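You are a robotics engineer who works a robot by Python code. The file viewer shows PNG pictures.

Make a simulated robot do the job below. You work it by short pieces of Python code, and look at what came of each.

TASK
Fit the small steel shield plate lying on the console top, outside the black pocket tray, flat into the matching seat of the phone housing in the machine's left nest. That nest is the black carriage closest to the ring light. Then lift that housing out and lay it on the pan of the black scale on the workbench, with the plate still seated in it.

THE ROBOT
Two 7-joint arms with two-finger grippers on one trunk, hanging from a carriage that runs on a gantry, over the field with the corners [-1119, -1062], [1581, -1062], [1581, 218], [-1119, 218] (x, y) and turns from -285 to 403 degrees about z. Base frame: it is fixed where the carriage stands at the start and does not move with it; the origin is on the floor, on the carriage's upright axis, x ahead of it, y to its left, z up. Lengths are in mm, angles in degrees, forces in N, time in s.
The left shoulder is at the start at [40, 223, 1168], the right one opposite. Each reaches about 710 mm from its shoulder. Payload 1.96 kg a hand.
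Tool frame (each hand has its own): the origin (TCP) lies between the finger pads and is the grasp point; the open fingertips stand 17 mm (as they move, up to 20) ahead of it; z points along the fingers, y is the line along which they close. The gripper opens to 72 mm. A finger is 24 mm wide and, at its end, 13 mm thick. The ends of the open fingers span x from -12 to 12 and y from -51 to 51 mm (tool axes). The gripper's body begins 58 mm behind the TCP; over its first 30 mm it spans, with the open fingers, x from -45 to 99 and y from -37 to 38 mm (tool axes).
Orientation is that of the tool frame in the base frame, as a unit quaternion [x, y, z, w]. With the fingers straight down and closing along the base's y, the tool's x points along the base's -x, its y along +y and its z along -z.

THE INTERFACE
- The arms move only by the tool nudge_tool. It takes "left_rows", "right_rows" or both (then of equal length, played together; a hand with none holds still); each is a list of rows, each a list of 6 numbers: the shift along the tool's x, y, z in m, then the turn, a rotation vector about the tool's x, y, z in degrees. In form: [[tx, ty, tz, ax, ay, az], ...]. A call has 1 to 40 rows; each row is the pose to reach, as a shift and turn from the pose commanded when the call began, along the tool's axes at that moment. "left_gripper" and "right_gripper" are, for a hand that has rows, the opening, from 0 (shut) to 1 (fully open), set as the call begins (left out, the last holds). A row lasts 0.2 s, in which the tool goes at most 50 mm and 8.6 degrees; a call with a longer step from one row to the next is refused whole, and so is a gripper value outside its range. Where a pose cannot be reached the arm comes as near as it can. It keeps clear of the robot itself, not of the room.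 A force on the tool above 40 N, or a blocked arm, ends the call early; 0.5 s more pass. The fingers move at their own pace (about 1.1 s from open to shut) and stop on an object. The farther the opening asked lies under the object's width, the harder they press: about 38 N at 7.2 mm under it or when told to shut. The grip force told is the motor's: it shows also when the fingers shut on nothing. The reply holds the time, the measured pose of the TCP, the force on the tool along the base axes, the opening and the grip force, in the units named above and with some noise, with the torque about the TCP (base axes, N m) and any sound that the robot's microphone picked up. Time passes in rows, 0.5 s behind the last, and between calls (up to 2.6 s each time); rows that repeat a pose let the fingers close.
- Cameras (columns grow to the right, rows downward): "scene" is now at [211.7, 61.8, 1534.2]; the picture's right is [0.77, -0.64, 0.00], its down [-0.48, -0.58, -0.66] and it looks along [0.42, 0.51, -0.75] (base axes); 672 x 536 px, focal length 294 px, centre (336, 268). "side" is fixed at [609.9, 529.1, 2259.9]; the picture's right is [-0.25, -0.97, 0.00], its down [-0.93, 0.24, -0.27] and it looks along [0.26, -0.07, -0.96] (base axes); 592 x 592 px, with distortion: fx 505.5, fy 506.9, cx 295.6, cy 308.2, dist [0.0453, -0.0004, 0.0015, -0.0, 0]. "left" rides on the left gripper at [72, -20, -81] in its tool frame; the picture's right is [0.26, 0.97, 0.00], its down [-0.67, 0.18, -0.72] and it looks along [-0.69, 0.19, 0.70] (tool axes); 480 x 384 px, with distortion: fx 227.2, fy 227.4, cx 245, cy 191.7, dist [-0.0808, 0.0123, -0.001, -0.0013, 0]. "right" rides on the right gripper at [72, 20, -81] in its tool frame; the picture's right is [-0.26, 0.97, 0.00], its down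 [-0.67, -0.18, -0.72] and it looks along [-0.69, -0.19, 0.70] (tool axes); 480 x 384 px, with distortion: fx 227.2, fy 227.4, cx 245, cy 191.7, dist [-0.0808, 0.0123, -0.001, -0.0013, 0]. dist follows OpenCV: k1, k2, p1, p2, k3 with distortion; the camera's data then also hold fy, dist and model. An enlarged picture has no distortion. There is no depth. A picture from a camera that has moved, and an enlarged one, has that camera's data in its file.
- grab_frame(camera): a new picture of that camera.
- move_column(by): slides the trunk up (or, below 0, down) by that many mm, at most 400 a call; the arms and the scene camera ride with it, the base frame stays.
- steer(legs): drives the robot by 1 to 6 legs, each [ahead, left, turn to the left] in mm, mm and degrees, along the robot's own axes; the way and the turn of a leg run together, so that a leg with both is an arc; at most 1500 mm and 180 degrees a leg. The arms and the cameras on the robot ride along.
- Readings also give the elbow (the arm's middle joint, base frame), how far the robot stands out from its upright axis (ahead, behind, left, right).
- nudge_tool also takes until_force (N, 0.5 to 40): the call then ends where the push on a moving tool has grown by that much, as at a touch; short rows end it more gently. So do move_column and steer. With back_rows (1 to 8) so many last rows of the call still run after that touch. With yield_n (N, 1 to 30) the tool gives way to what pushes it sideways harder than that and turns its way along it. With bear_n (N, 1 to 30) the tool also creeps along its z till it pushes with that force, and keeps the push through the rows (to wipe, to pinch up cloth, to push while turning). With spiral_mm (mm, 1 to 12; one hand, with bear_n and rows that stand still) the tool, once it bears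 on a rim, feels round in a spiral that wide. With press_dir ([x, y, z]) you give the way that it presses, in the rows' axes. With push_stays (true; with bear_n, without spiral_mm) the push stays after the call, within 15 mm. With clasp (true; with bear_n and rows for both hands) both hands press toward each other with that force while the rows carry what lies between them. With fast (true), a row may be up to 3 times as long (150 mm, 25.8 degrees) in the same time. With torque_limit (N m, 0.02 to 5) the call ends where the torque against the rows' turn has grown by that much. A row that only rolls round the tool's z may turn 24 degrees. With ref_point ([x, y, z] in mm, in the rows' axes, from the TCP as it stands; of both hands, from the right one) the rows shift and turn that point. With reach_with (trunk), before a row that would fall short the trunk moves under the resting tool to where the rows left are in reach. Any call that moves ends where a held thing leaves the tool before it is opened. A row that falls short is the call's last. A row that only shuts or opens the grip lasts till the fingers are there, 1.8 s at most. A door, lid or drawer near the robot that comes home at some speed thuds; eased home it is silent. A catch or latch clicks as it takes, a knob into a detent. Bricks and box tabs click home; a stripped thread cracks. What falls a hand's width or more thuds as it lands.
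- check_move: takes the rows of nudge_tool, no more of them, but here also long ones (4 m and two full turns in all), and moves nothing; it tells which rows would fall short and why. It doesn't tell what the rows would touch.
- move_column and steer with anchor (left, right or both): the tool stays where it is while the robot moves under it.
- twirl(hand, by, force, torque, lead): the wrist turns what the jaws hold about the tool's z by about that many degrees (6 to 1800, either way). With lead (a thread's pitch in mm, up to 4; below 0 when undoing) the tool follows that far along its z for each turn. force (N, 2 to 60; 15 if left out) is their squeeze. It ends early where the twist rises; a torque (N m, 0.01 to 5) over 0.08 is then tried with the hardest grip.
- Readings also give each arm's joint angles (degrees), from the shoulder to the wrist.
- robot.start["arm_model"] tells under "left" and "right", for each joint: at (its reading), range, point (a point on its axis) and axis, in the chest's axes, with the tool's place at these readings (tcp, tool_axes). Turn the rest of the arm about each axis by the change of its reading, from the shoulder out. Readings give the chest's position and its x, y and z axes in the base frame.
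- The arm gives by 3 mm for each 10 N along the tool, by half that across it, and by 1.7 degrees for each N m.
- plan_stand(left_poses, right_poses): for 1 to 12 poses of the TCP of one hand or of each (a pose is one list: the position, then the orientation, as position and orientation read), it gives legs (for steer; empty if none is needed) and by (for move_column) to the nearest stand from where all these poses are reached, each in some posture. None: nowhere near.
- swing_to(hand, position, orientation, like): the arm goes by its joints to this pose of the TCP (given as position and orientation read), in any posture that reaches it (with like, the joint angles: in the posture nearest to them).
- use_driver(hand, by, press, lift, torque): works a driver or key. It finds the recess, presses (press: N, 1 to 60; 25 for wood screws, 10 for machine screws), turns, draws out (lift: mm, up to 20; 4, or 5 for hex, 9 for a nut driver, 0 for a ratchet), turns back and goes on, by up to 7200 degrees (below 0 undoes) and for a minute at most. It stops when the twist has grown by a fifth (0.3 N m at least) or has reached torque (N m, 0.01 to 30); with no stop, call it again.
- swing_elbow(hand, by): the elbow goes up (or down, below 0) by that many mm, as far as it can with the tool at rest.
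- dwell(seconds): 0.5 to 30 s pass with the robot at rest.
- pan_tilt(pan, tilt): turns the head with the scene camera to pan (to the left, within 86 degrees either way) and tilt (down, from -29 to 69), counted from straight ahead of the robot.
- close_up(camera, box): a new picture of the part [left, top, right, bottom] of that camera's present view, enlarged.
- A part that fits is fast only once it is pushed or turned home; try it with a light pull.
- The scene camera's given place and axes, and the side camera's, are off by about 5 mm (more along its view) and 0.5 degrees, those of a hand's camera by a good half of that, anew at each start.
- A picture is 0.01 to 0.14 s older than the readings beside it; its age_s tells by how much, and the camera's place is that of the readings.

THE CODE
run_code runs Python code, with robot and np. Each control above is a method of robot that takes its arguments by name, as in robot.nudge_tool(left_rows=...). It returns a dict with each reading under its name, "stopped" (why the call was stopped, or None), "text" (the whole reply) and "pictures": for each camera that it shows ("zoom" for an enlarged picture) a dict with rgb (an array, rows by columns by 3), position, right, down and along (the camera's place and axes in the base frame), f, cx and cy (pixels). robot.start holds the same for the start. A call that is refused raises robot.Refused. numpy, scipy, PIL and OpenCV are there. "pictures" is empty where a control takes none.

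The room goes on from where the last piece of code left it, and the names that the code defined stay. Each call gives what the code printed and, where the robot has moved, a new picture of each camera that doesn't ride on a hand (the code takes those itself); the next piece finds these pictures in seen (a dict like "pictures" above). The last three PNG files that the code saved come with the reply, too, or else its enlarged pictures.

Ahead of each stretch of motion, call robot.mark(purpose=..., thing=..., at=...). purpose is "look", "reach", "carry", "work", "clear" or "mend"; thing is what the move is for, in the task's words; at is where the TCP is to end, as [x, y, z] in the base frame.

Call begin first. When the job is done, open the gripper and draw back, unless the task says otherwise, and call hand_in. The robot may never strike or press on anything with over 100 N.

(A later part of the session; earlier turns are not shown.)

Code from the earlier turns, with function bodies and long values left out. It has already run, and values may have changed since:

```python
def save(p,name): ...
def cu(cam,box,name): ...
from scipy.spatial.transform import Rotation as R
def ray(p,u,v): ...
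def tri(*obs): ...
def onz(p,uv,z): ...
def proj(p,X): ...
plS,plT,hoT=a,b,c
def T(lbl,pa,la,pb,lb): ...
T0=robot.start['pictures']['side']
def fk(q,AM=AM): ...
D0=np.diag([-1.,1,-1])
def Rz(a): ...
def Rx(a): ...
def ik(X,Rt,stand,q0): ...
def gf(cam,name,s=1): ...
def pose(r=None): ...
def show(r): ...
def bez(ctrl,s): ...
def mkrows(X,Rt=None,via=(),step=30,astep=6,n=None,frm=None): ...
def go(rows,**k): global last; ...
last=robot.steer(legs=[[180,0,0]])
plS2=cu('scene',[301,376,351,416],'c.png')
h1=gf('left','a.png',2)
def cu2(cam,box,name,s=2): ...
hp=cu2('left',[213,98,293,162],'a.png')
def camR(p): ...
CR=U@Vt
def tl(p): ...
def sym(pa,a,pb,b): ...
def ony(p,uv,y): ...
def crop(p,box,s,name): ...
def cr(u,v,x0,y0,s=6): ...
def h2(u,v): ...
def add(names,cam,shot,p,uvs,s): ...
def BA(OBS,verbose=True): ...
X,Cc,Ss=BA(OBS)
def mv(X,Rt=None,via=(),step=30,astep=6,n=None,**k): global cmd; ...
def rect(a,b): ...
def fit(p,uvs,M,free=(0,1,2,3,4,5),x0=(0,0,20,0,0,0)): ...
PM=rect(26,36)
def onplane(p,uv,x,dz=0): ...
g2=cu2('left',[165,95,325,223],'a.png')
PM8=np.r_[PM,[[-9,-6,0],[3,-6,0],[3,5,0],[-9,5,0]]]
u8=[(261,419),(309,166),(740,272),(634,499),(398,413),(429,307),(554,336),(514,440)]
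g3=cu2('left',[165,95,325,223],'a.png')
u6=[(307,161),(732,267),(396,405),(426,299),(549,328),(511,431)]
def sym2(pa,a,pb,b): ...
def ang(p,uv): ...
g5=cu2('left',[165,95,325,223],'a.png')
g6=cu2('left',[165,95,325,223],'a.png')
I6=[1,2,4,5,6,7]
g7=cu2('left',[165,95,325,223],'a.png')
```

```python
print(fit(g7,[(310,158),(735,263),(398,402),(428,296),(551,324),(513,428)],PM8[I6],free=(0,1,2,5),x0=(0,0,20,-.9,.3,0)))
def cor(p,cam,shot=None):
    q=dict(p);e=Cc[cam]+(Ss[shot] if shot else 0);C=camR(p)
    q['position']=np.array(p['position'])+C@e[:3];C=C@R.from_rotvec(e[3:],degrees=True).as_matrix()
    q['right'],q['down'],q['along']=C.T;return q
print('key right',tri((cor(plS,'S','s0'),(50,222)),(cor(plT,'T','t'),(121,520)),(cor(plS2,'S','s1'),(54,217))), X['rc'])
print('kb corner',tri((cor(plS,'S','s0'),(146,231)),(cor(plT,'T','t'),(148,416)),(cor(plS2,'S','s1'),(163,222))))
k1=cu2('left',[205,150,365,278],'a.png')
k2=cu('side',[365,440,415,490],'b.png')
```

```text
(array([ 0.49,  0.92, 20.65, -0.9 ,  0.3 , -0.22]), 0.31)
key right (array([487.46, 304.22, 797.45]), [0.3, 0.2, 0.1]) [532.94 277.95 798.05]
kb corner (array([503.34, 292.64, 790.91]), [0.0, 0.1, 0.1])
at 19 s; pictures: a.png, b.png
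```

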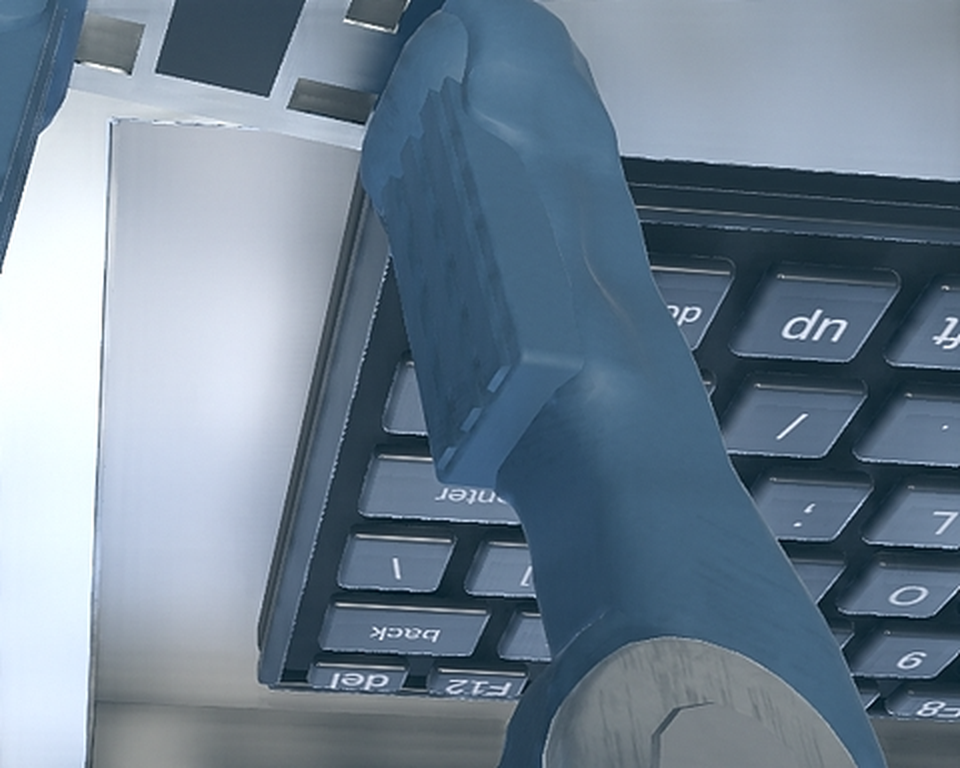

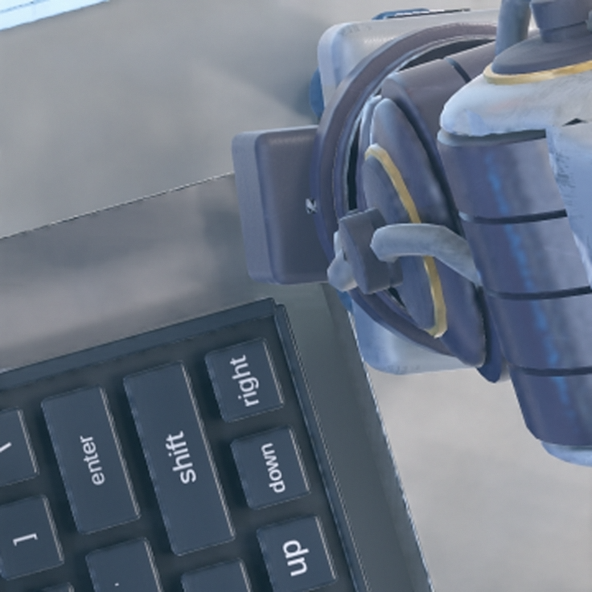

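```python
CR0=CR.copy()
CR=CR0@R.from_rotvec(Cc['L'][3:],degrees=True).as_matrix()
hh=cor(h1,'L','l1')
for nm,uv in [('rc',(463,306)),('edge',(457,420)),('edge far',(449,535)),('pad',(322,285)),('pad',(356,465)),('pad front',(250,230)),('pad front',(20,217)),('front edge',(950,349))]:
    print(nm,onz(hh,h2(*uv),798.3))
for uv in [(307,374),(369,359),(391,435),(328,452),(360,444)]: print(onz(cor(T0,'T','t'),uv,799))
print(onz(cor(plT,'T','t'),(30,20),799),onz(cor(plS,'S','s0'),(450,42),799),onz(cor(plS2,'S','s1'),(530,15),799))
print(onz(cor(k2,'T','t'),(0,238),798),onz(cor(k2,'T','t'),(230,175),798),onz(cor(k2,'T','t'),(0,372),791),onz(cor(k2,'T','t'),(150,366),797.5))
for p,u in ((g2,[u8[i] for i in I6]),(g6,[(300,173),(731,279),(390,418),(421,311),(545,340),(507,444)]),(g7,[(310,158),(735,263),(398,402),(428,296),(551,324),(513,428)])):
    print(fit(p,u,PM8[I6]),fit(p,u,PM8[I6],free=(0,1,2,5)))
print(fit(hp,[(75,563),(176,108),(891,302),(708,711)],PM),fit(g2,u8[:4],PM))
```

```text
rc [532.96 278.8  798.3 ]
edge [532.16 337.89 798.3 ]
edge far [531.99 446.88 798.3 ]
pad [578.45 274.88 798.3 ]
pad [579.03 377.13 798.3 ]
pad front [597.01 257.23 798.3 ]
pad front [668.14 257.52 798.3 ]
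front edge [344.62 277.25 798.3 ]
[800.53 443.4  799.  ]
[796.58 257.64 799.  ]
[577.61 261.41 799.  ]
[578.56 443.56 799.  ]
[576.38 351.9  799.  ]
[577.7  293.79 799.  ] [577.72 280.19 799.  ] [577.86 276.21 799.  ]
[532.95 351.   798.  ] [532.71 294.97 798.  ] [503.97 358.84 791.  ] [496.81 325.61 797.5 ]
(array([ 0.66,  0.76, 18.34, -0.39, -0.21, -0.07]), 0.63) (array([ 0.75,  0.74, 18.22,  0.  ,  0.  ,  0.08]), 0.67)
(array([ 0.02,  0.2 , 18.27, -0.62,  0.25, -0.15]), 0.31) (array([ 0.06,  0.19, 18.2 ,  0.  ,  0.  ,  0.1 ]), 0.49)
(array([ 0.29,  0.74, 20.44, -0.56,  0.3 , -0.21]), 0.28) (array([ 0.31,  0.73, 20.39,  0.  ,  0.  ,  0.02]), 0.46)
(array([-3.27,  5.38, 43.84, -1.  , -0.17,  0.03]), 0.65) (array([ 0.59,  0.81, 18.53, -0.96, -0.28, -0.37]), 0.23)
at 19 s; pictures: none, as the robot has not moved
```

```python
robot.mark(purpose='mend',thing='steel shield plate',at=[540,264,820])
p0,R0=pose()
rows=[[0,0,0,0,0,0]]*3+mkrows(p0+[17.5,0,0],Rz(90)@D0,n=8,frm=(p0,R0))
r=go(rows,left_gripper=36/72,bear_n=3);print(r['text'][-250:])
g8=cu2('left',[165,95,325,223],'a.png')
```

```text
t 21.5 stop None pos [539.7 262.7 821.9] rot vs yaw90 [ 0.08  0.4  -0.24] F [0.0, 0.1, 4.4] T [-0.03, 0.11, -0.02] gap 36.3 gf 1.0 q [115.5, -1.0, -11.1, 105.5, -10.6, -10.8, 87.8] elb [466.1, 223.5, 1256.4] chest [179.5, -0.2, 1168.6]
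heading: [178.9, -2.6, -0.1]
stands out: [413.0, 94.0, 309.0, 284.0]
chest position: [179.5, -0.2, 1168.6]
chest axes: [[1.0, 0.0, -0.0001], [0.0, 1.0, 0.0002], [0.0001, -0.0002, 1.0]]
head pan, tilt: [50.1, 48.6]
stops so far: 1, the hardest at 52 N
at 22 s; pictures: scene, side, a.png
```

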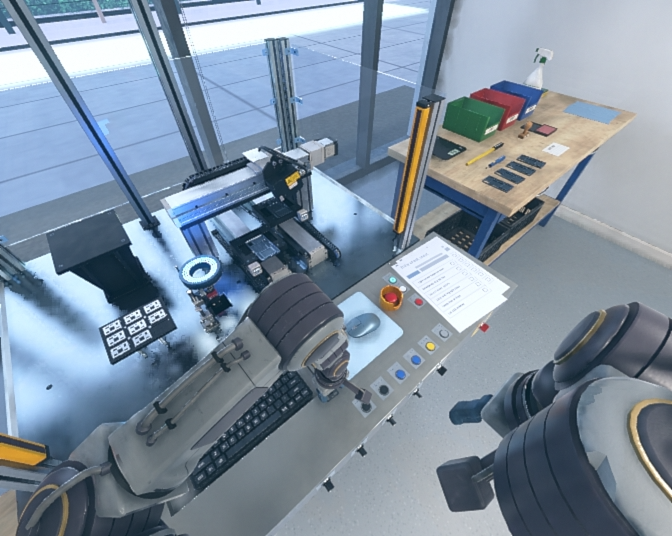

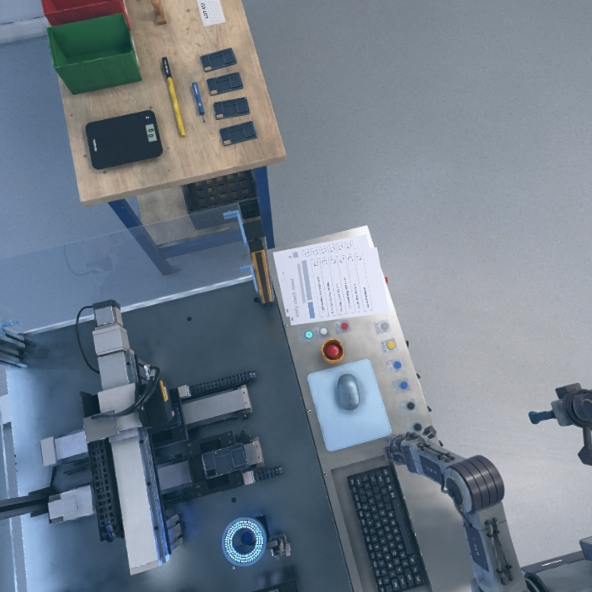

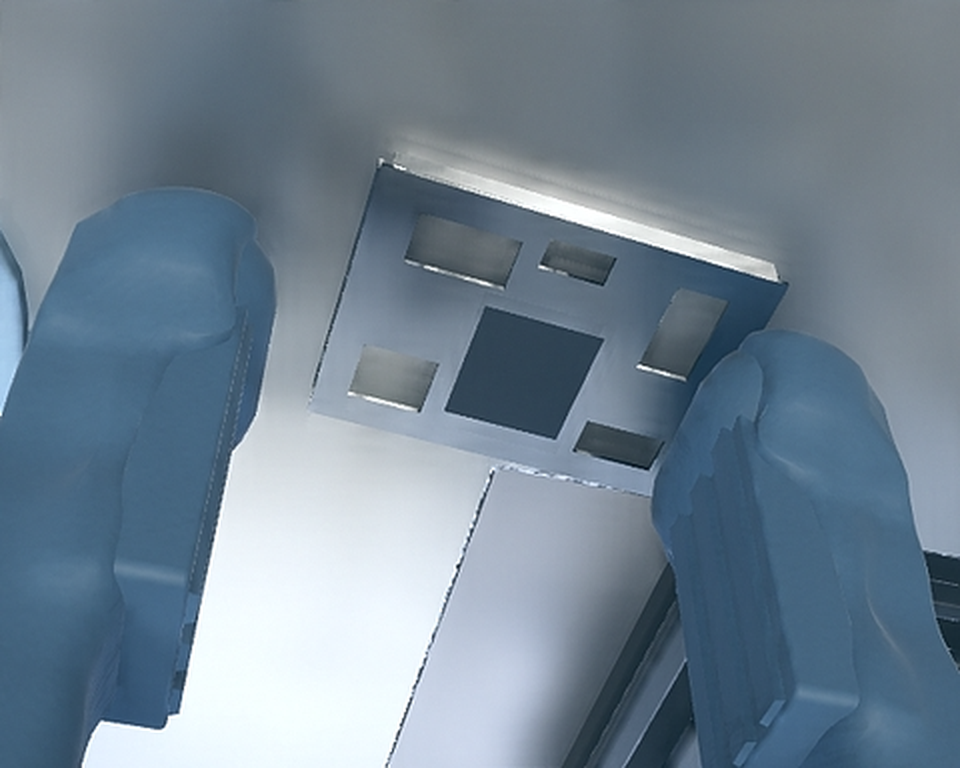

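```python
u=[(309,409),(380,165),(788,285),(444,410),(486,306),(603,338),(556,439)]
x8,e=fit(g8,u,PM8[[0,1,2,4,5,6,7]]);print(x8,e)
print(onplane(g8,(490,466),x8,3.3),onplane(g8,(386,765),x8,3.3),onplane(g8,(955,556),x8,3.3))
uv=proj(seen['scene'],[537,260,803]);s1=cu('scene',[uv[0]-25,uv[1]-20,uv[0]+25,uv[1]+20],'b.png')
```

```text
[-0.01  5.61 20.93 -0.45 -0.13  2.64] 0.57
[-16.93   1.01   3.3 ] [-68.32   4.04   3.3 ] [-13.41  51.81   3.3 ]
at 22 s; pictures: b.png
```

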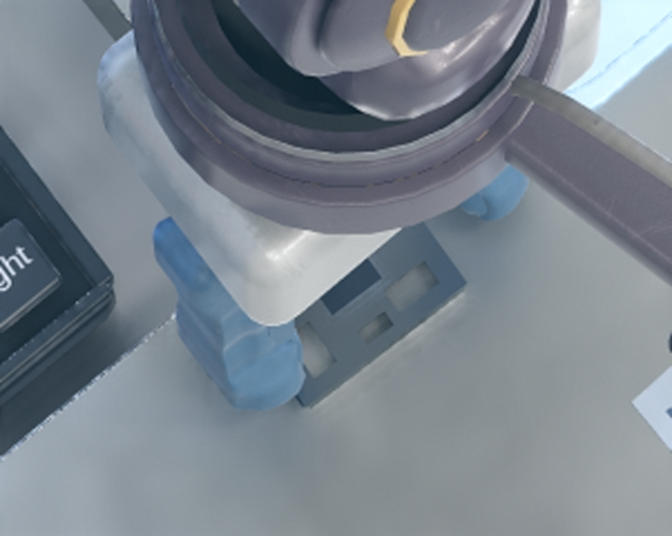

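```python
p0,R0=pose()
tgt=p0+[-5.6+1.5,2.5,4]
robot.mark(purpose='mend',thing='steel shield plate',at=[float(v) for v in tgt])
n=15;rows=[]
for i in range(1,n+1):
    u=np.clip((i-1)/(n-1),0,1);e=0.45*u+0.55*(3*u*u-2*u**3)
    d=(tgt-p0)*e;d[2]=[5,8][i-1] if i<3 else 9-5*np.clip((i-10)/5,0,1)
    rows.append([float(v) for v in np.r_[R0.T@d/1000,0,0,90*e]])
r=go(rows)
g9=cu2('left',[165,95,325,223],'a.png')
```

```text
t 24.9 stop None pos [537.1 265.4 825.2] rot vs yaw90 [ -0.09  -0.27 -89.77] F [-0.5, -1.4, -0.5] T [-0.02, 0.0, -0.01] gap 35.8 gf 0.1 q [113.1, -10.6, -22.5, 106.2, -25.2, -8.1, 4.4] elb [468.6, 185.7, 1249.0] chest [179.6, -0.4, 1168.6]
at 25 s; pictures: scene, side, a.png
```

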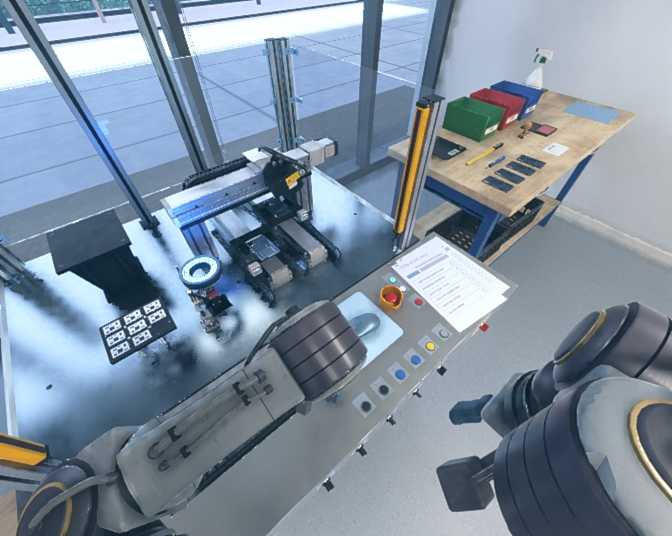

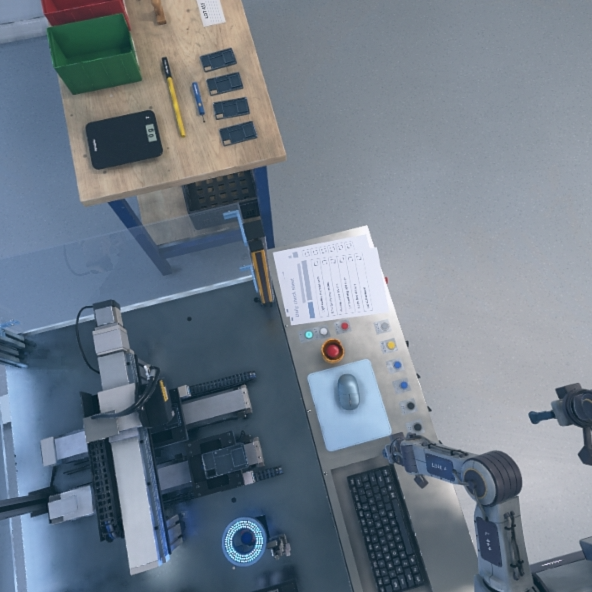

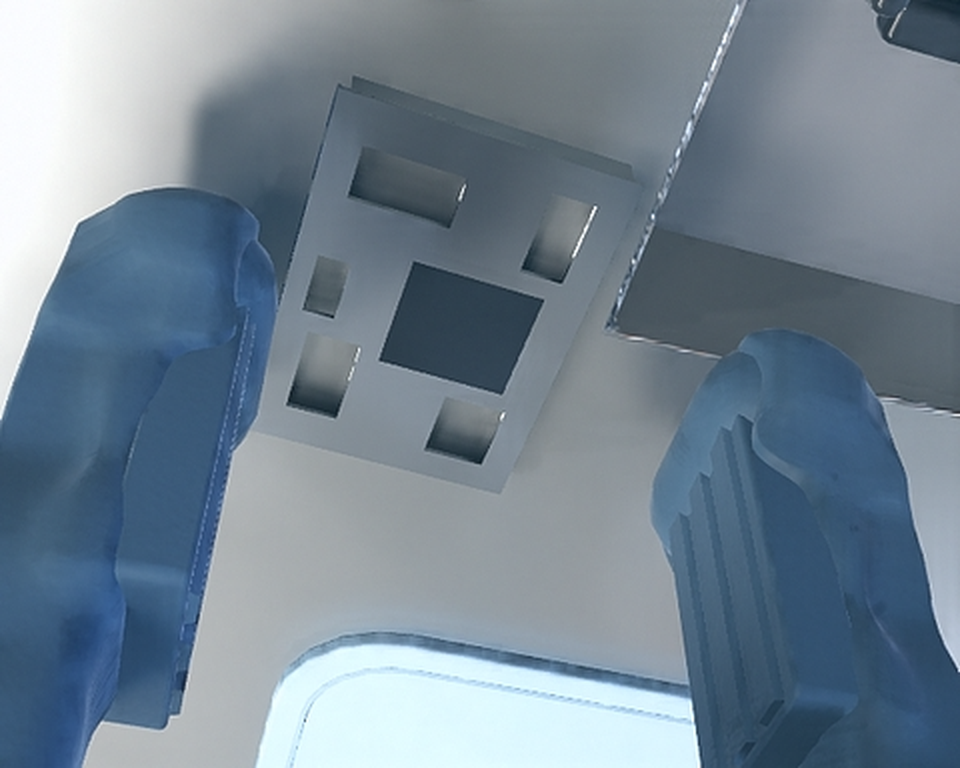

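```python
PN8=PM8@Rz(-90).T  # order: far-right, far-left, near-left, near-right, label fr, fl, nl, nr
u=[(501,493),(337,88),(641,184),(503,394),(379,359),(414,262),(545,299)]
x9,e=fit(g9,u,PN8[[0,2,3,4,5,6,7]]);print(x9,e)
print(onplane(g9,(607,331),x9,3.3),onplane(g9,(958,415),x9,3.3),onplane(g9,(735,2),x9,3.3))
for h in (2.5,3,3.5): print(h,onplane(g9,(354,77),x9,h),onplane(g9,(631,164),x9,h))
```

```text
[-1.04 -4.19 23.86 -0.57 -0.57  3.02] 0.92
[ 1.57 16.74  3.3 ] [ 3.39 53.25  3.3 ] [32.89 14.65  3.3 ]
2.5 [ 18.15 -11.87   2.5 ] [18.23 12.08  2.5 ]
3 [ 17.92 -11.85   3.  ] [18.   12.21  3.  ]
3.5 [ 17.69 -11.83   3.5 ] [17.77 12.35  3.5 ]
at 25 s; pictures: none, as the robot has not moved
```

```python
zs=[1.5,3,4]+list(np.arange(4.6,10,0.6))
r=go([[-0.0008,-0.0005,z/1000,0,0,0] for z in zs],until_force=3)
p0,R0=pose()
robot.mark(purpose='mend',thing='steel shield plate',at=[float(v) for v in p0+[4,52,0]])
r=go(mkrows(p0+[4,21,0],n=7,frm=(p0,R0)),bear_n=2)
g10=cu2('left',[165,95,325,223],'a.png')
```

```text
t 27.2 stop stopped in row 9 (left hand): the force on the tool changed by as much as was asked; the commanded pose now lies on the row's line, as far along as the tool got pos [536.6 265.9 819.5] rot vs yaw90 [ -0.    -0.18 -89.77] F [0.5, 0.6, 0.6] T [-0.01, -0.01, -0.01] gap 35.8 gf 0.5 q [112.2, -10.4, -22.3, 105.5, -24.9, -7.8, 4.5] elb [467.2, 187.0, 1244.1] chest [179.6, -0.4, 1168.6]
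t 29.0 stop None pos [541.  285.7 822. ] rot vs yaw90 [ -0.27  -0.27 -89.77] F [-0.2, -1.0, 4.7] T [-0.1, -0.02, -0.04] gap 36.3 gf 0.8 q [111.7, -7.3, -24.6, 103.9, -26.2, -9.1, 1.7] elb [473.3, 200.9, 1238.5] chest [179.8, -0.5, 1168.6]
at 29 s; pictures: scene, side, a.png
```

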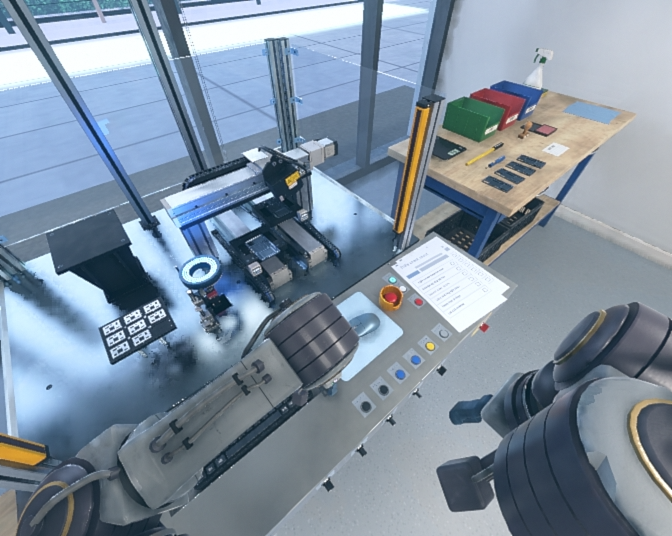

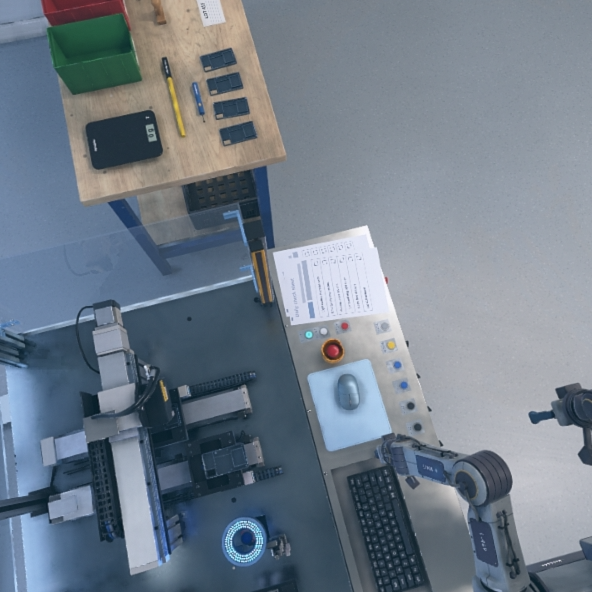

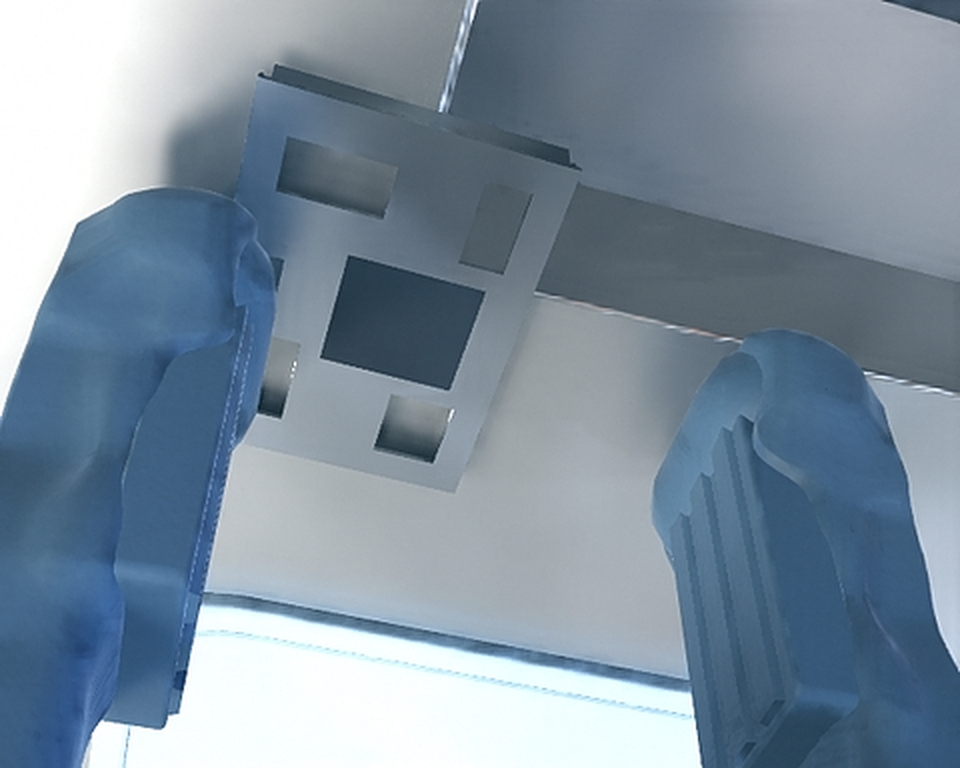

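```python
u=[(455,492),(259,76),(581,170),(451,391),(320,356),(349,256),(486,292)]
x10,e=fit(g10,u,PN8[[0,2,3,4,5,6,7]]);print(x10,e)
A,B=onplane(g10,(540,294),x10,3.),onplane(g10,(958,396),x10,3.);print(A,B,onplane(g10,(441,110),x10,3.))
d=(B-A)/np.linalg.norm(B-A);print('edge dist',A[0]*d[1]-A[1]*d[0],'ang',np.degrees(np.arcsin(d[0])))
```

```text
[ 0.14 -9.77 20.8  -0.67 -0.13  1.79] 0.91
[ 4.29 14.24  3.  ] [ 5.44 55.35  3.  ] [18.11  1.22  3.  ]
edge dist 3.8867220605475143 ang 1.6019982620657034
at 29 s; pictures: none, as the robot has not moved
```

```python
p0,R0=pose()
r=go(mkrows(p0+[0.5,38,0],n=12,frm=(p0,R0)),bear_n=2)
g11=cu2('left',[165,95,325,223],'a.png')
```

```text
t 31.8 stop None pos [540.9 324.  823. ] rot vs yaw90 [ -0.18  -0.36 -89.77] F [-0.3, 0.0, 2.0] T [-0.08, 0.0, -0.04] gap 35.9 gf 0.6 q [110.4, -2.0, -28.4, 101.0, -28.0, -10.7, -3.0] elb [475.0, 226.6, 1234.9] chest [179.7, -0.4, 1168.7]
at 32 s; pictures: scene, side, a.png
```

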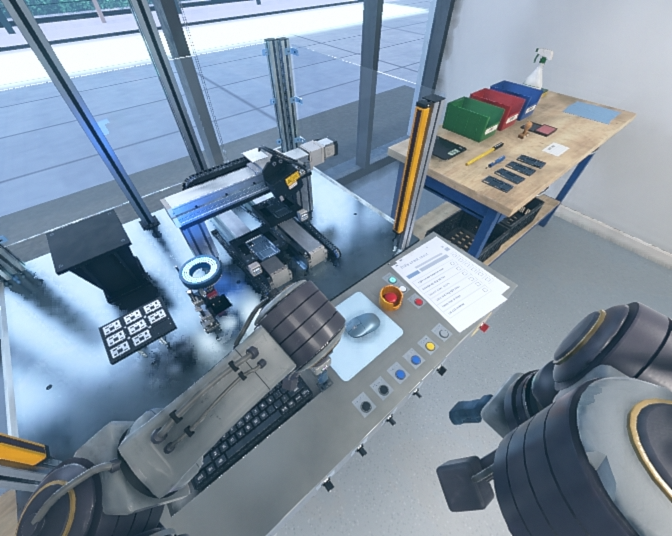

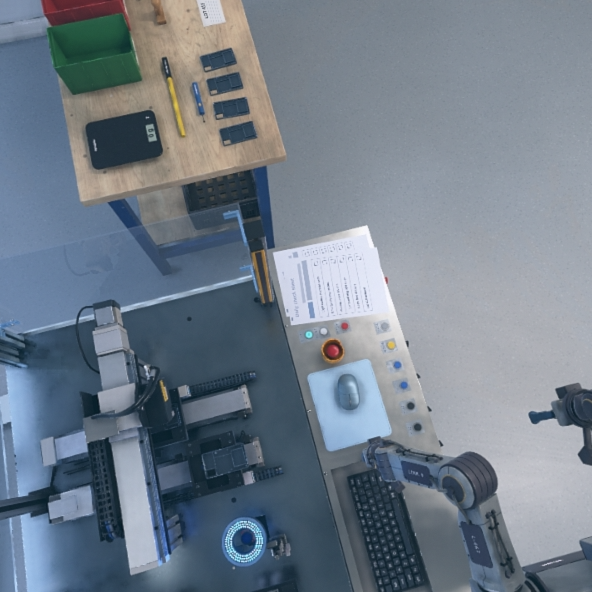

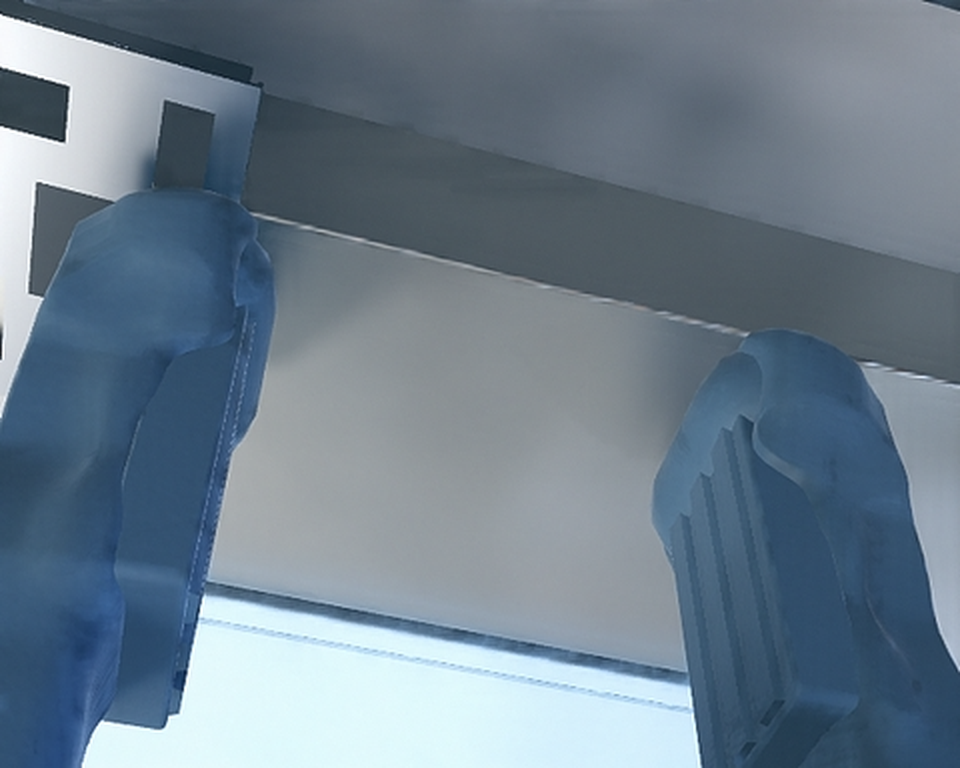

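```python
g12=cu2('left',[110,75,270,203],'a.png')
uv=proj(seen['scene'],[537,295,803]);s1=cu('scene',[uv[0]-25,uv[1]-20,uv[0]+25,uv[1]+20],'b.png')
```

```text
at 32 s; pictures: a.png, b.png
```

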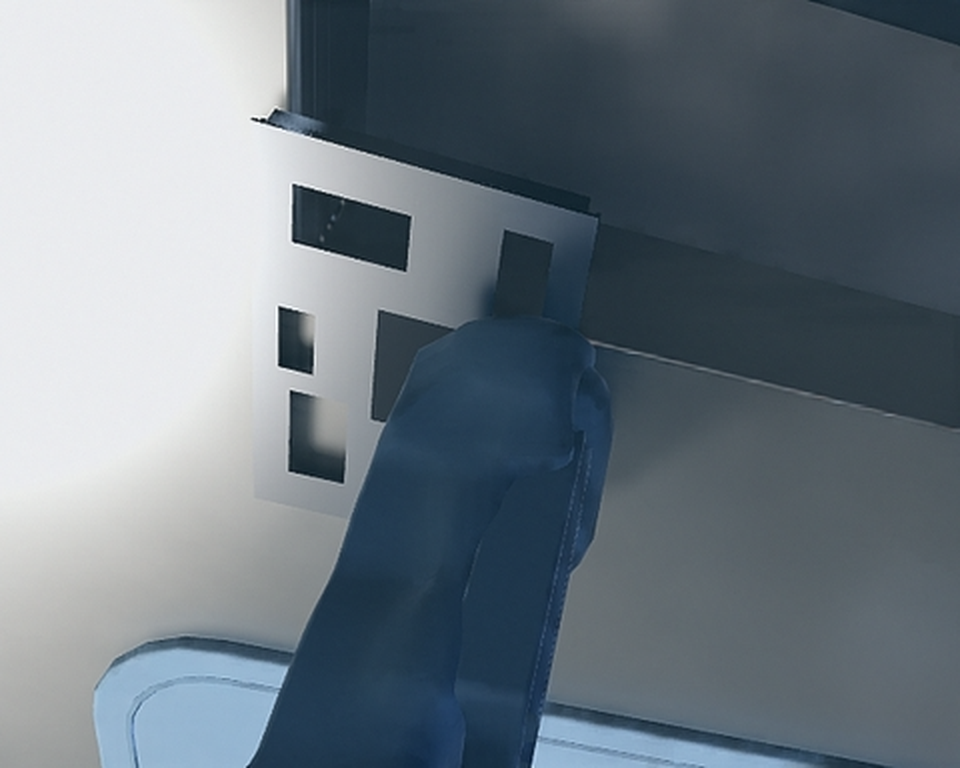

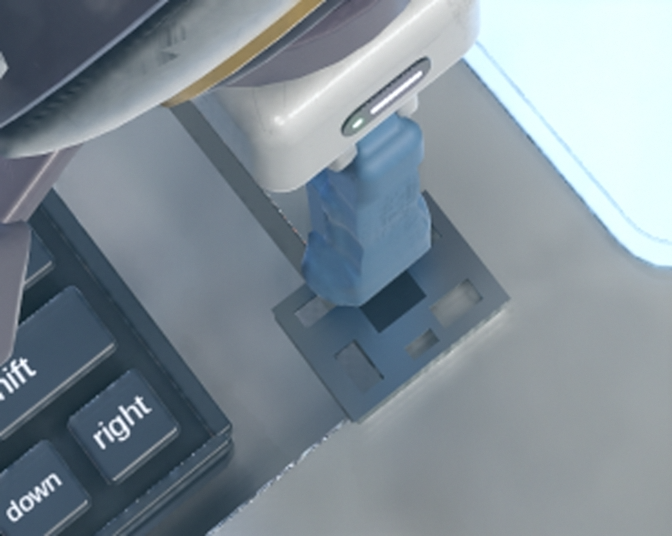

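```python
u=[(253,497),(251,120),(600,218),(371,419),(378,310)]
x12,e=fit(g12,u,PN8[[1,2,3,5,6]],x0=(0,-30,20,0,0,0));print(x12,e)
A,B=onplane(g12,(600,343),x12,3.),onplane(g12,(958,430),x12,3.);print(A,B,onplane(g12,(287,100),x12,3.),onplane(g12,(286,5),x12,3.))
d=(B-A)/np.linalg.norm(B-A);print('edge dist',A[0]*d[1]-A[1]*d[0],'ang',np.degrees(np.arcsin(d[0])))
# hole corners of the plate, from the first close picture
xh,_=fit(g9,[(501,493),(337,88),(641,184),(503,394),(379,359),(414,262),(545,299)],PN8[[0,2,3,4,5,6,7]])
for h in ([(348,194),(363,146),(467,179),(449,227)],[(522,268),(555,194),(599,205),(565,283)],[(303,310),(318,255),(350,261),(335,318)],[(287,403),(309,333),(362,347),(337,417)],[(425,448),(447,396),(507,410),(481,465)]):
    print([onplane(g9,uv,xh)[:2].round(1).tolist() for uv in h])
```

```text
[ -0.07 -35.33  21.2    0.02  -0.08   1.66] 0.39
[ 5.39 14.95  3.  ] [ 6.08 47.85  3.  ] [ 18.82 -11.25   3.  ] [ 25.69 -11.4    3.  ]
edge dist 5.075184069008348 ang 1.1985575047084318
[[9.4, -10.0], [14.0, -9.8], [13.9, -0.9], [9.1, -1.0]]
[[7.3, 6.2], [14.9, 6.4], [15.1, 10.3], [7.1, 10.3]]
[[-3.0, -11.0], [3.0, -11.0], [3.3, -8.2], [-2.9, -8.0]]
[[-13.7, -10.1], [-5.2, -9.9], [-5.1, -4.9], [-13.8, -5.2]]
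[[-14.8, 4.0], [-8.0, 4.1], [-7.8, 10.0], [-15.1, 9.8]]
at 32 s; pictures: none, as the robot has not moved
```

```python
p0,R0=pose()
robot.mark(purpose='mend',thing='steel shield plate',at=[540,321,820])
rows=mkrows(p0+[-0.3,-30.5,1],via=[p0+[0,0,7],p0+[0,-31,7]],n=7,frm=(p0,R0))
r=go(rows)
r=go([[0,0,z/1000,0,0,0] for z in [1.3,2.4]+list(np.arange(3,8,0.6))],until_force=3)
ys=np.linspace(0,15,13)[1:]
r=go([[0.0003*y/15,y/1000,0.0003,0,0,0] for y in ys])
g13=cu2('left',[165,95,325,223],'a.png')
```

```text
t 33.7 stop None pos [539.9 292.7 823.9] rot vs yaw90 [ -0.09  -0.09 -89.89] F [-0.1, 0.3, 0.3] T [-0.01, 0.03, 0.0] gap 35.9 gf 0.1 q [111.8, -6.4, -25.0, 103.8, -26.0, -9.3, 0.7] elb [470.2, 206.7, 1242.6] chest [179.6, -0.4, 1168.6]
t 35.5 stop stopped in row 7 (left hand): the force on the tool changed by as much as was asked; the commanded pose now lies on the row's line, as far along as the tool got pos [539.9 294.6 820.8] rot vs yaw90 [ -0.09  -0.09 -89.89] F [0.3, -0.3, 0.4] T [0.03, -0.01, 0.0] gap 35.9 gf 0.0 q [111.2, -6.2, -24.9, 103.2, -25.8, -9.3, 0.8] elb [474.0, 204.5, 1239.2] chest [179.6, -0.4, 1168.6]
t 38.3 stop None pos [542.  307.9 823.6] rot vs yaw90 [ -0.63  -0.81 -89.65] F [0.1, -4.4, 10.3] T [-0.34, -0.01, 0.0] gap 37.1 gf 2.4 q [111.0, -3.6, -26.6, 102.2, -27.3, -10.0, -1.6] elb [472.9, 219.6, 1236.7] chest [181.2, 0.4, 1167.3]
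at 38 s; pictures: scene, side, a.png
```

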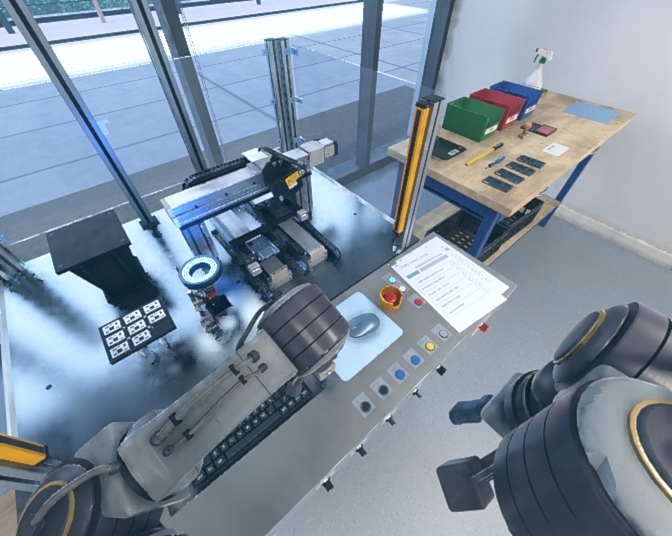

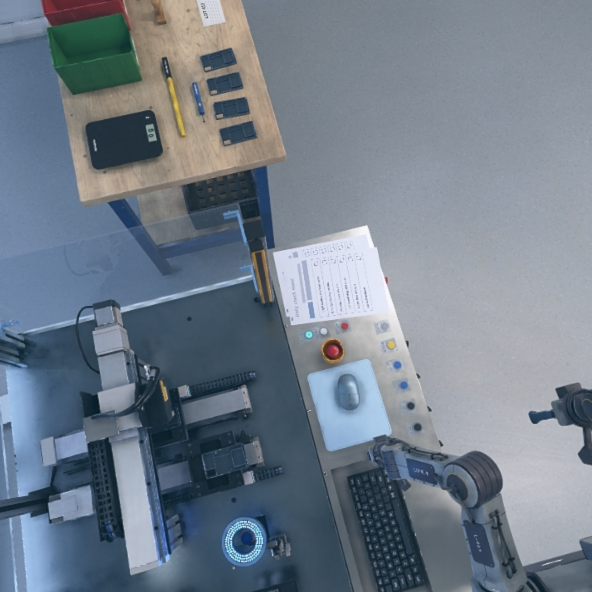

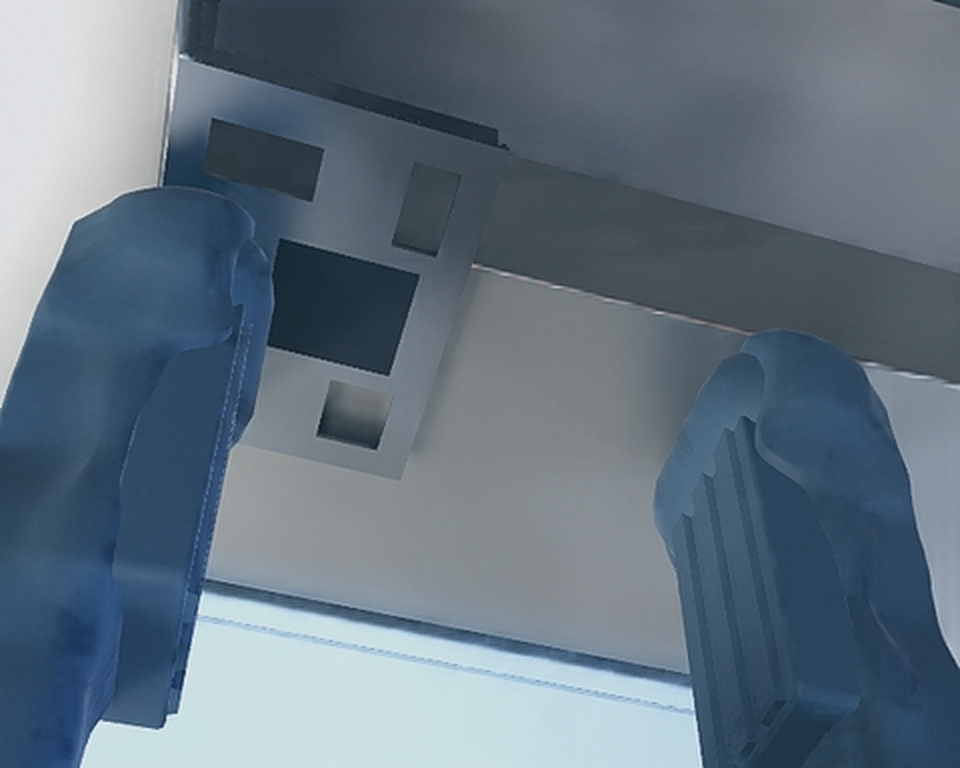

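```python
u=[(401,480),(179,57),(511,152),(389,376),(280,238),(420,275)]
x13,e=fit(g13,u,PN8[[0,2,3,4,6,7]],x0=(0,-15,20,0,0,0));print(x13,e)
A,B=onplane(g13,(475,266),x13,3.),onplane(g13,(958,383),x13,3.);print(A,B,onplane(g13,(180,30),x13,3.),onplane(g13,(163,180),x13,3.))
d=(B-A)/np.linalg.norm(B-A);print('edge dist',A[0]*d[1]-A[1]*d[0],'ang',np.degrees(np.arcsin(d[0])))
z1=cu2('left',[175,90,225,130],'a.png')
uv=proj(seen['scene'],[537,290,803]);s1=cu('scene',[uv[0]-20,uv[1]-16,uv[0]+20,uv[1]+16],'b.png')
try:
    import mujoco;print(mujoco.__version__)
except Exception as ex: print(ex)
```

```text
[  0.27 -15.53  20.71  -1.41   0.42   1.12] 0.31
[ 5.39 13.64  3.  ] [ 6.68 59.72  3.  ] [ 18.6  -13.54   3.  ] [  5.59 -13.32   3.  ]
edge dist 4.99964799584893 ang 1.6104374100284968
3.10.0
at 38 s; pictures: a.png, b.png
```

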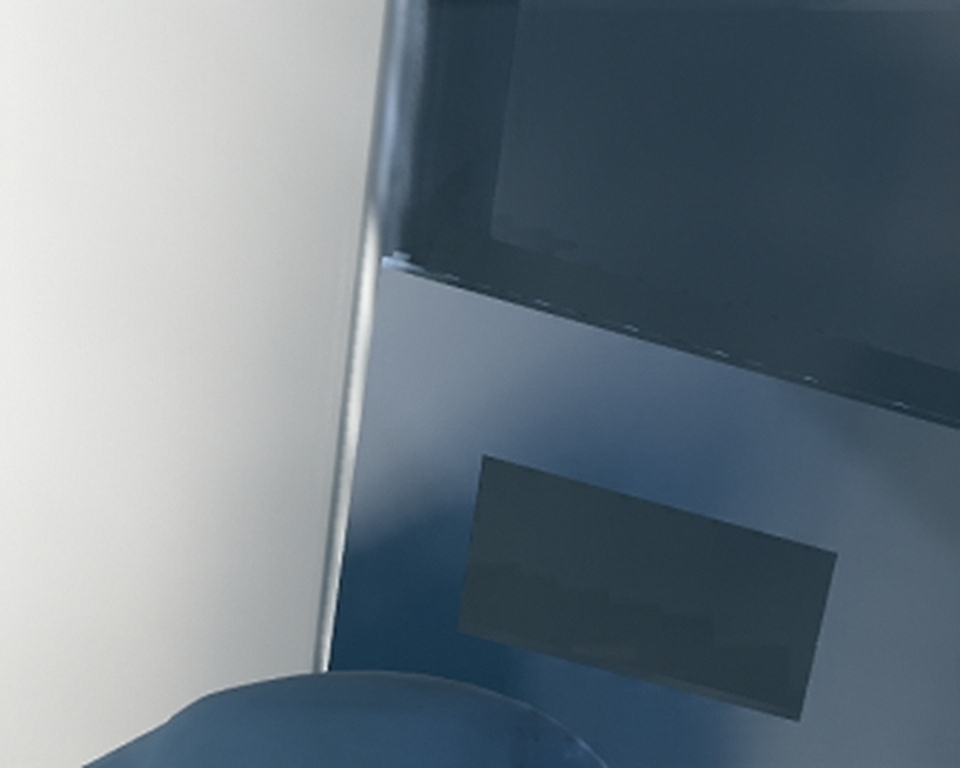

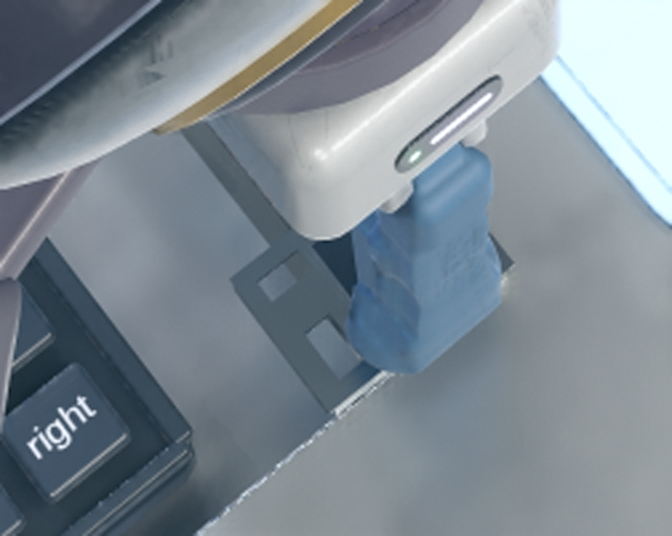

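```python
def toy(v=6,mu1=1.,mu2=.6,m=.004,tau=.005,dt=.002,imp=10,noslip=0,cone='elliptic',dist=25,z0=0.0,solimp='0.95 0.99 0.001',ks=3300,r=.007):
    xml=f'''<mujoco><option timestep="{dt}" cone="{cone}" impratio="{imp}" noslip_iterations="{noslip}" integrator="implicitfast"/>
    <default><geom solref="{tau} 1" solimp="{solimp}"/></default><worldbody>
    <geom type="box" size=".2 .2 .02" pos="0 0 -.02" friction="{mu2}"/>
    <body pos="0 0 .0015"><freejoint/><geom type="box" size=".018 .013 .0015" mass="{m}" friction="{mu2}"/></body>
    <body pos="0 {-.013-r-.001} {r+z0/1000}" gravcomp="1"><joint name="y" type="slide" axis="0 1 0" damping="150"/><joint name="z" type="slide" axis="0 0 1" damping="150" stiffness="{ks}"/>
    <geom type="capsule" fromto="-.005 0 0 .005 0 0" size="{r}" mass="3" friction="{mu1}" priority="1"/></body></worldbody>
    <actuator><position joint="y" kp="6000"/></actuator></mujoco>'''
    M=mujoco.MjModel.from_xml_string(xml);d=mujoco.MjData(M)
    for i in range(int((dist/v+.5)/dt)):
        d.ctrl[0]=min(dist,max(0,v*(d.time-.1)))/1000;mujoco.mj_step(M,d)
    return (round(d.qpos[1]*1000,1),round(d.qpos[8]*1000+z0,1))
for cone,imp,ns in (('elliptic',10,0),('elliptic',10,3),('pyramidal',1,0),('elliptic',50,0)):
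  for mu1,mu2 in ((1,1),(1,.5),(.5,.6),(1.5,1),(.8,1)):
    print(cone,imp,ns,mu1,mu2,[tuple(map(float,toy(v,mu1,mu2,cone=cone,imp=imp,noslip=ns))) for v in (2,6,20,50,100)])
```

```text
elliptic 10 0 1 1 [(22.7, 0.0), (22.6, 0.1), (22.3, 0.2), (21.9, 0.4), (21.4, 0.6)]
elliptic 10 0 1 0.5 [(22.7, 0.0), (22.7, 0.0), (22.6, 0.1), (22.5, 0.1), (22.3, 0.2)]
elliptic 10 0 0.5 0.6 [(22.7, 0.0), (22.7, 0.0), (22.6, 0.1), (22.4, 0.2), (22.1, 0.3)]
elliptic 10 0 1.5 1 [(22.7, 0.0), (22.6, 0.1), (22.3, 0.2), (21.9, 0.4), (22.0, 0.4)]
elliptic 10 0 0.8 1 [(22.7, 0.0), (22.6, 0.1), (22.3, 0.2), (21.7, 0.5), (21.5, 0.6)]
elliptic 10 3 1 1 [(22.6, 0.0), (22.5, 0.1), (22.1, 0.3), (21.6, 0.6), (21.3, 0.8)]
elliptic 10 3 1 0.5 [(22.7, 0.0), (22.7, 0.0), (22.6, 0.1), (22.3, 0.3), (22.0, 0.4)]
elliptic 10 3 0.5 0.6 [(22.7, 0.0), (22.6, 0.0), (22.5, 0.1), (22.1, 0.3), (21.8, 0.5)]
elliptic 10 3 1.5 1 [(22.7, 0.0), (22.5, 0.1), (22.1, 0.3), (21.6, 0.6), (21.8, 0.6)]
elliptic 10 3 0.8 1 [(22.7, 0.0), (22.5, 0.1), (22.1, 0.3), (21.4, 0.7), (21.2, 0.8)]
pyramidal 1 0 1 1 [(22.7, 0.0), (22.7, 0.0), (22.7, 0.0), (22.8, 0.0), (22.8, 0.0)]
pyramidal 1 0 1 0.5 [(22.7, 0.0), (22.7, 0.0), (22.8, 0.0), (22.9, 0.0), (23.2, 0.0)]
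pyramidal 1 0 0.5 0.6 [(22.7, 0.0), (22.7, 0.0), (22.8, 0.0), (23.0, 0.0), (23.3, 0.0)]
pyramidal 1 0 1.5 1 [(22.7, 0.0), (22.7, 0.0), (22.7, 0.0), (22.8, 0.0), (23.0, 0.0)]
pyramidal 1 0 0.8 1 [(22.7, 0.0), (22.7, 0.0), (22.8, 0.0), (22.8, 0.0), (22.7, 0.0)]
elliptic 50 0 1 1 [(22.7, 0.0), (22.5, 0.1), (22.1, 0.3), (21.5, 0.6), (21.3, 0.8)]
elliptic 50 0 1 0.5 [(22.7, 0.0), (22.7, 0.0), (22.6, 0.1), (22.3, 0.2), (22.0, 0.4)]
elliptic 50 0 0.5 0.6 [(22.7, 0.0), (22.7, 0.0), (22.5, 0.1), (22.1, 0.3), (21.8, 0.4)]
elliptic 50 0 1.5 1 [(22.7, 0.0), (22.5, 0.1), (22.1, 0.3), (21.6, 0.6), (21.6, 0.6)]
elliptic 50 0 0.8 1 [(22.7, 0.0), (22.5, 0.1), (22.1, 0.3), (21.4, 0.6), (21.2, 0.8)]
at 38 s; pictures: none, as the robot has not moved
```

```python
rows=[[0,-0.0015,-0.003,0,0,0],[0,-0.003,-0.0055,0,0,0],[0,-0.007,-0.006,0,0,0],[0,-0.011,-0.005,0,0,0],[0,-0.012,-0.003,0,0,0]]
r=go(rows)
r=go([[0,0,z/1000,0,0,0] for z in [1.]+list(np.arange(1.6,7,0.6))],until_force=3)
g14=cu2('left',[165,95,325,223],'a.png')
ys=np.linspace(0,12,11)[1:]
r=go([[0,y/1000,-0.0003,0,0,0] for y in ys],until_force=3)
g15=cu2('left',[165,95,325,223],'b.png')
```

```text
t 39.6 stop None pos [540.3 297.2 822.1] rot vs yaw90 [ -0.18   0.   -89.77] F [0.1, 0.6, -0.6] T [0.0, -0.01, -0.03] gap 35.9 gf 0.0 q [111.7, -5.7, -25.2, 103.4, -26.0, -9.6, 0.2] elb [472.6, 208.0, 1239.0] chest [180.2, -0.8, 1168.9]
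t 41.5 stop stopped in row 7 (left hand): the force on the tool changed by as much as was asked; the commanded pose now lies on the row's line, as far along as the tool got pos [540.4 296.1 820.1] rot vs yaw90 [ -0.18   0.   -89.77] F [0.0, -0.5, 0.3] T [0.03, 0.0, 0.01] gap 35.9 gf 0.1 q [111.1, -5.6, -25.1, 103.1, -25.8, -9.3, 0.2] elb [474.5, 210.6, 1240.9] chest [180.3, -0.8, 1168.9]
t 43.2 stop stopped in row 6 (left hand): the force on the tool changed by as much as was asked; the commanded pose now lies on the row's line, as far along as the tool got pos [541.2 301.9 821.5] rot vs yaw90 [ -0.27  -0.09 -89.77] F [-1.0, 0.0, -0.1] T [-0.04, -0.02, -0.02] gap 35.9 gf 0.0 q [111.1, -4.9, -25.6, 102.7, -26.1, -9.6, -0.4] elb [471.1, 212.4, 1237.0] chest [180.3, -0.8, 1168.9]
at 43 s; pictures: scene, side, a.png, b.png
```

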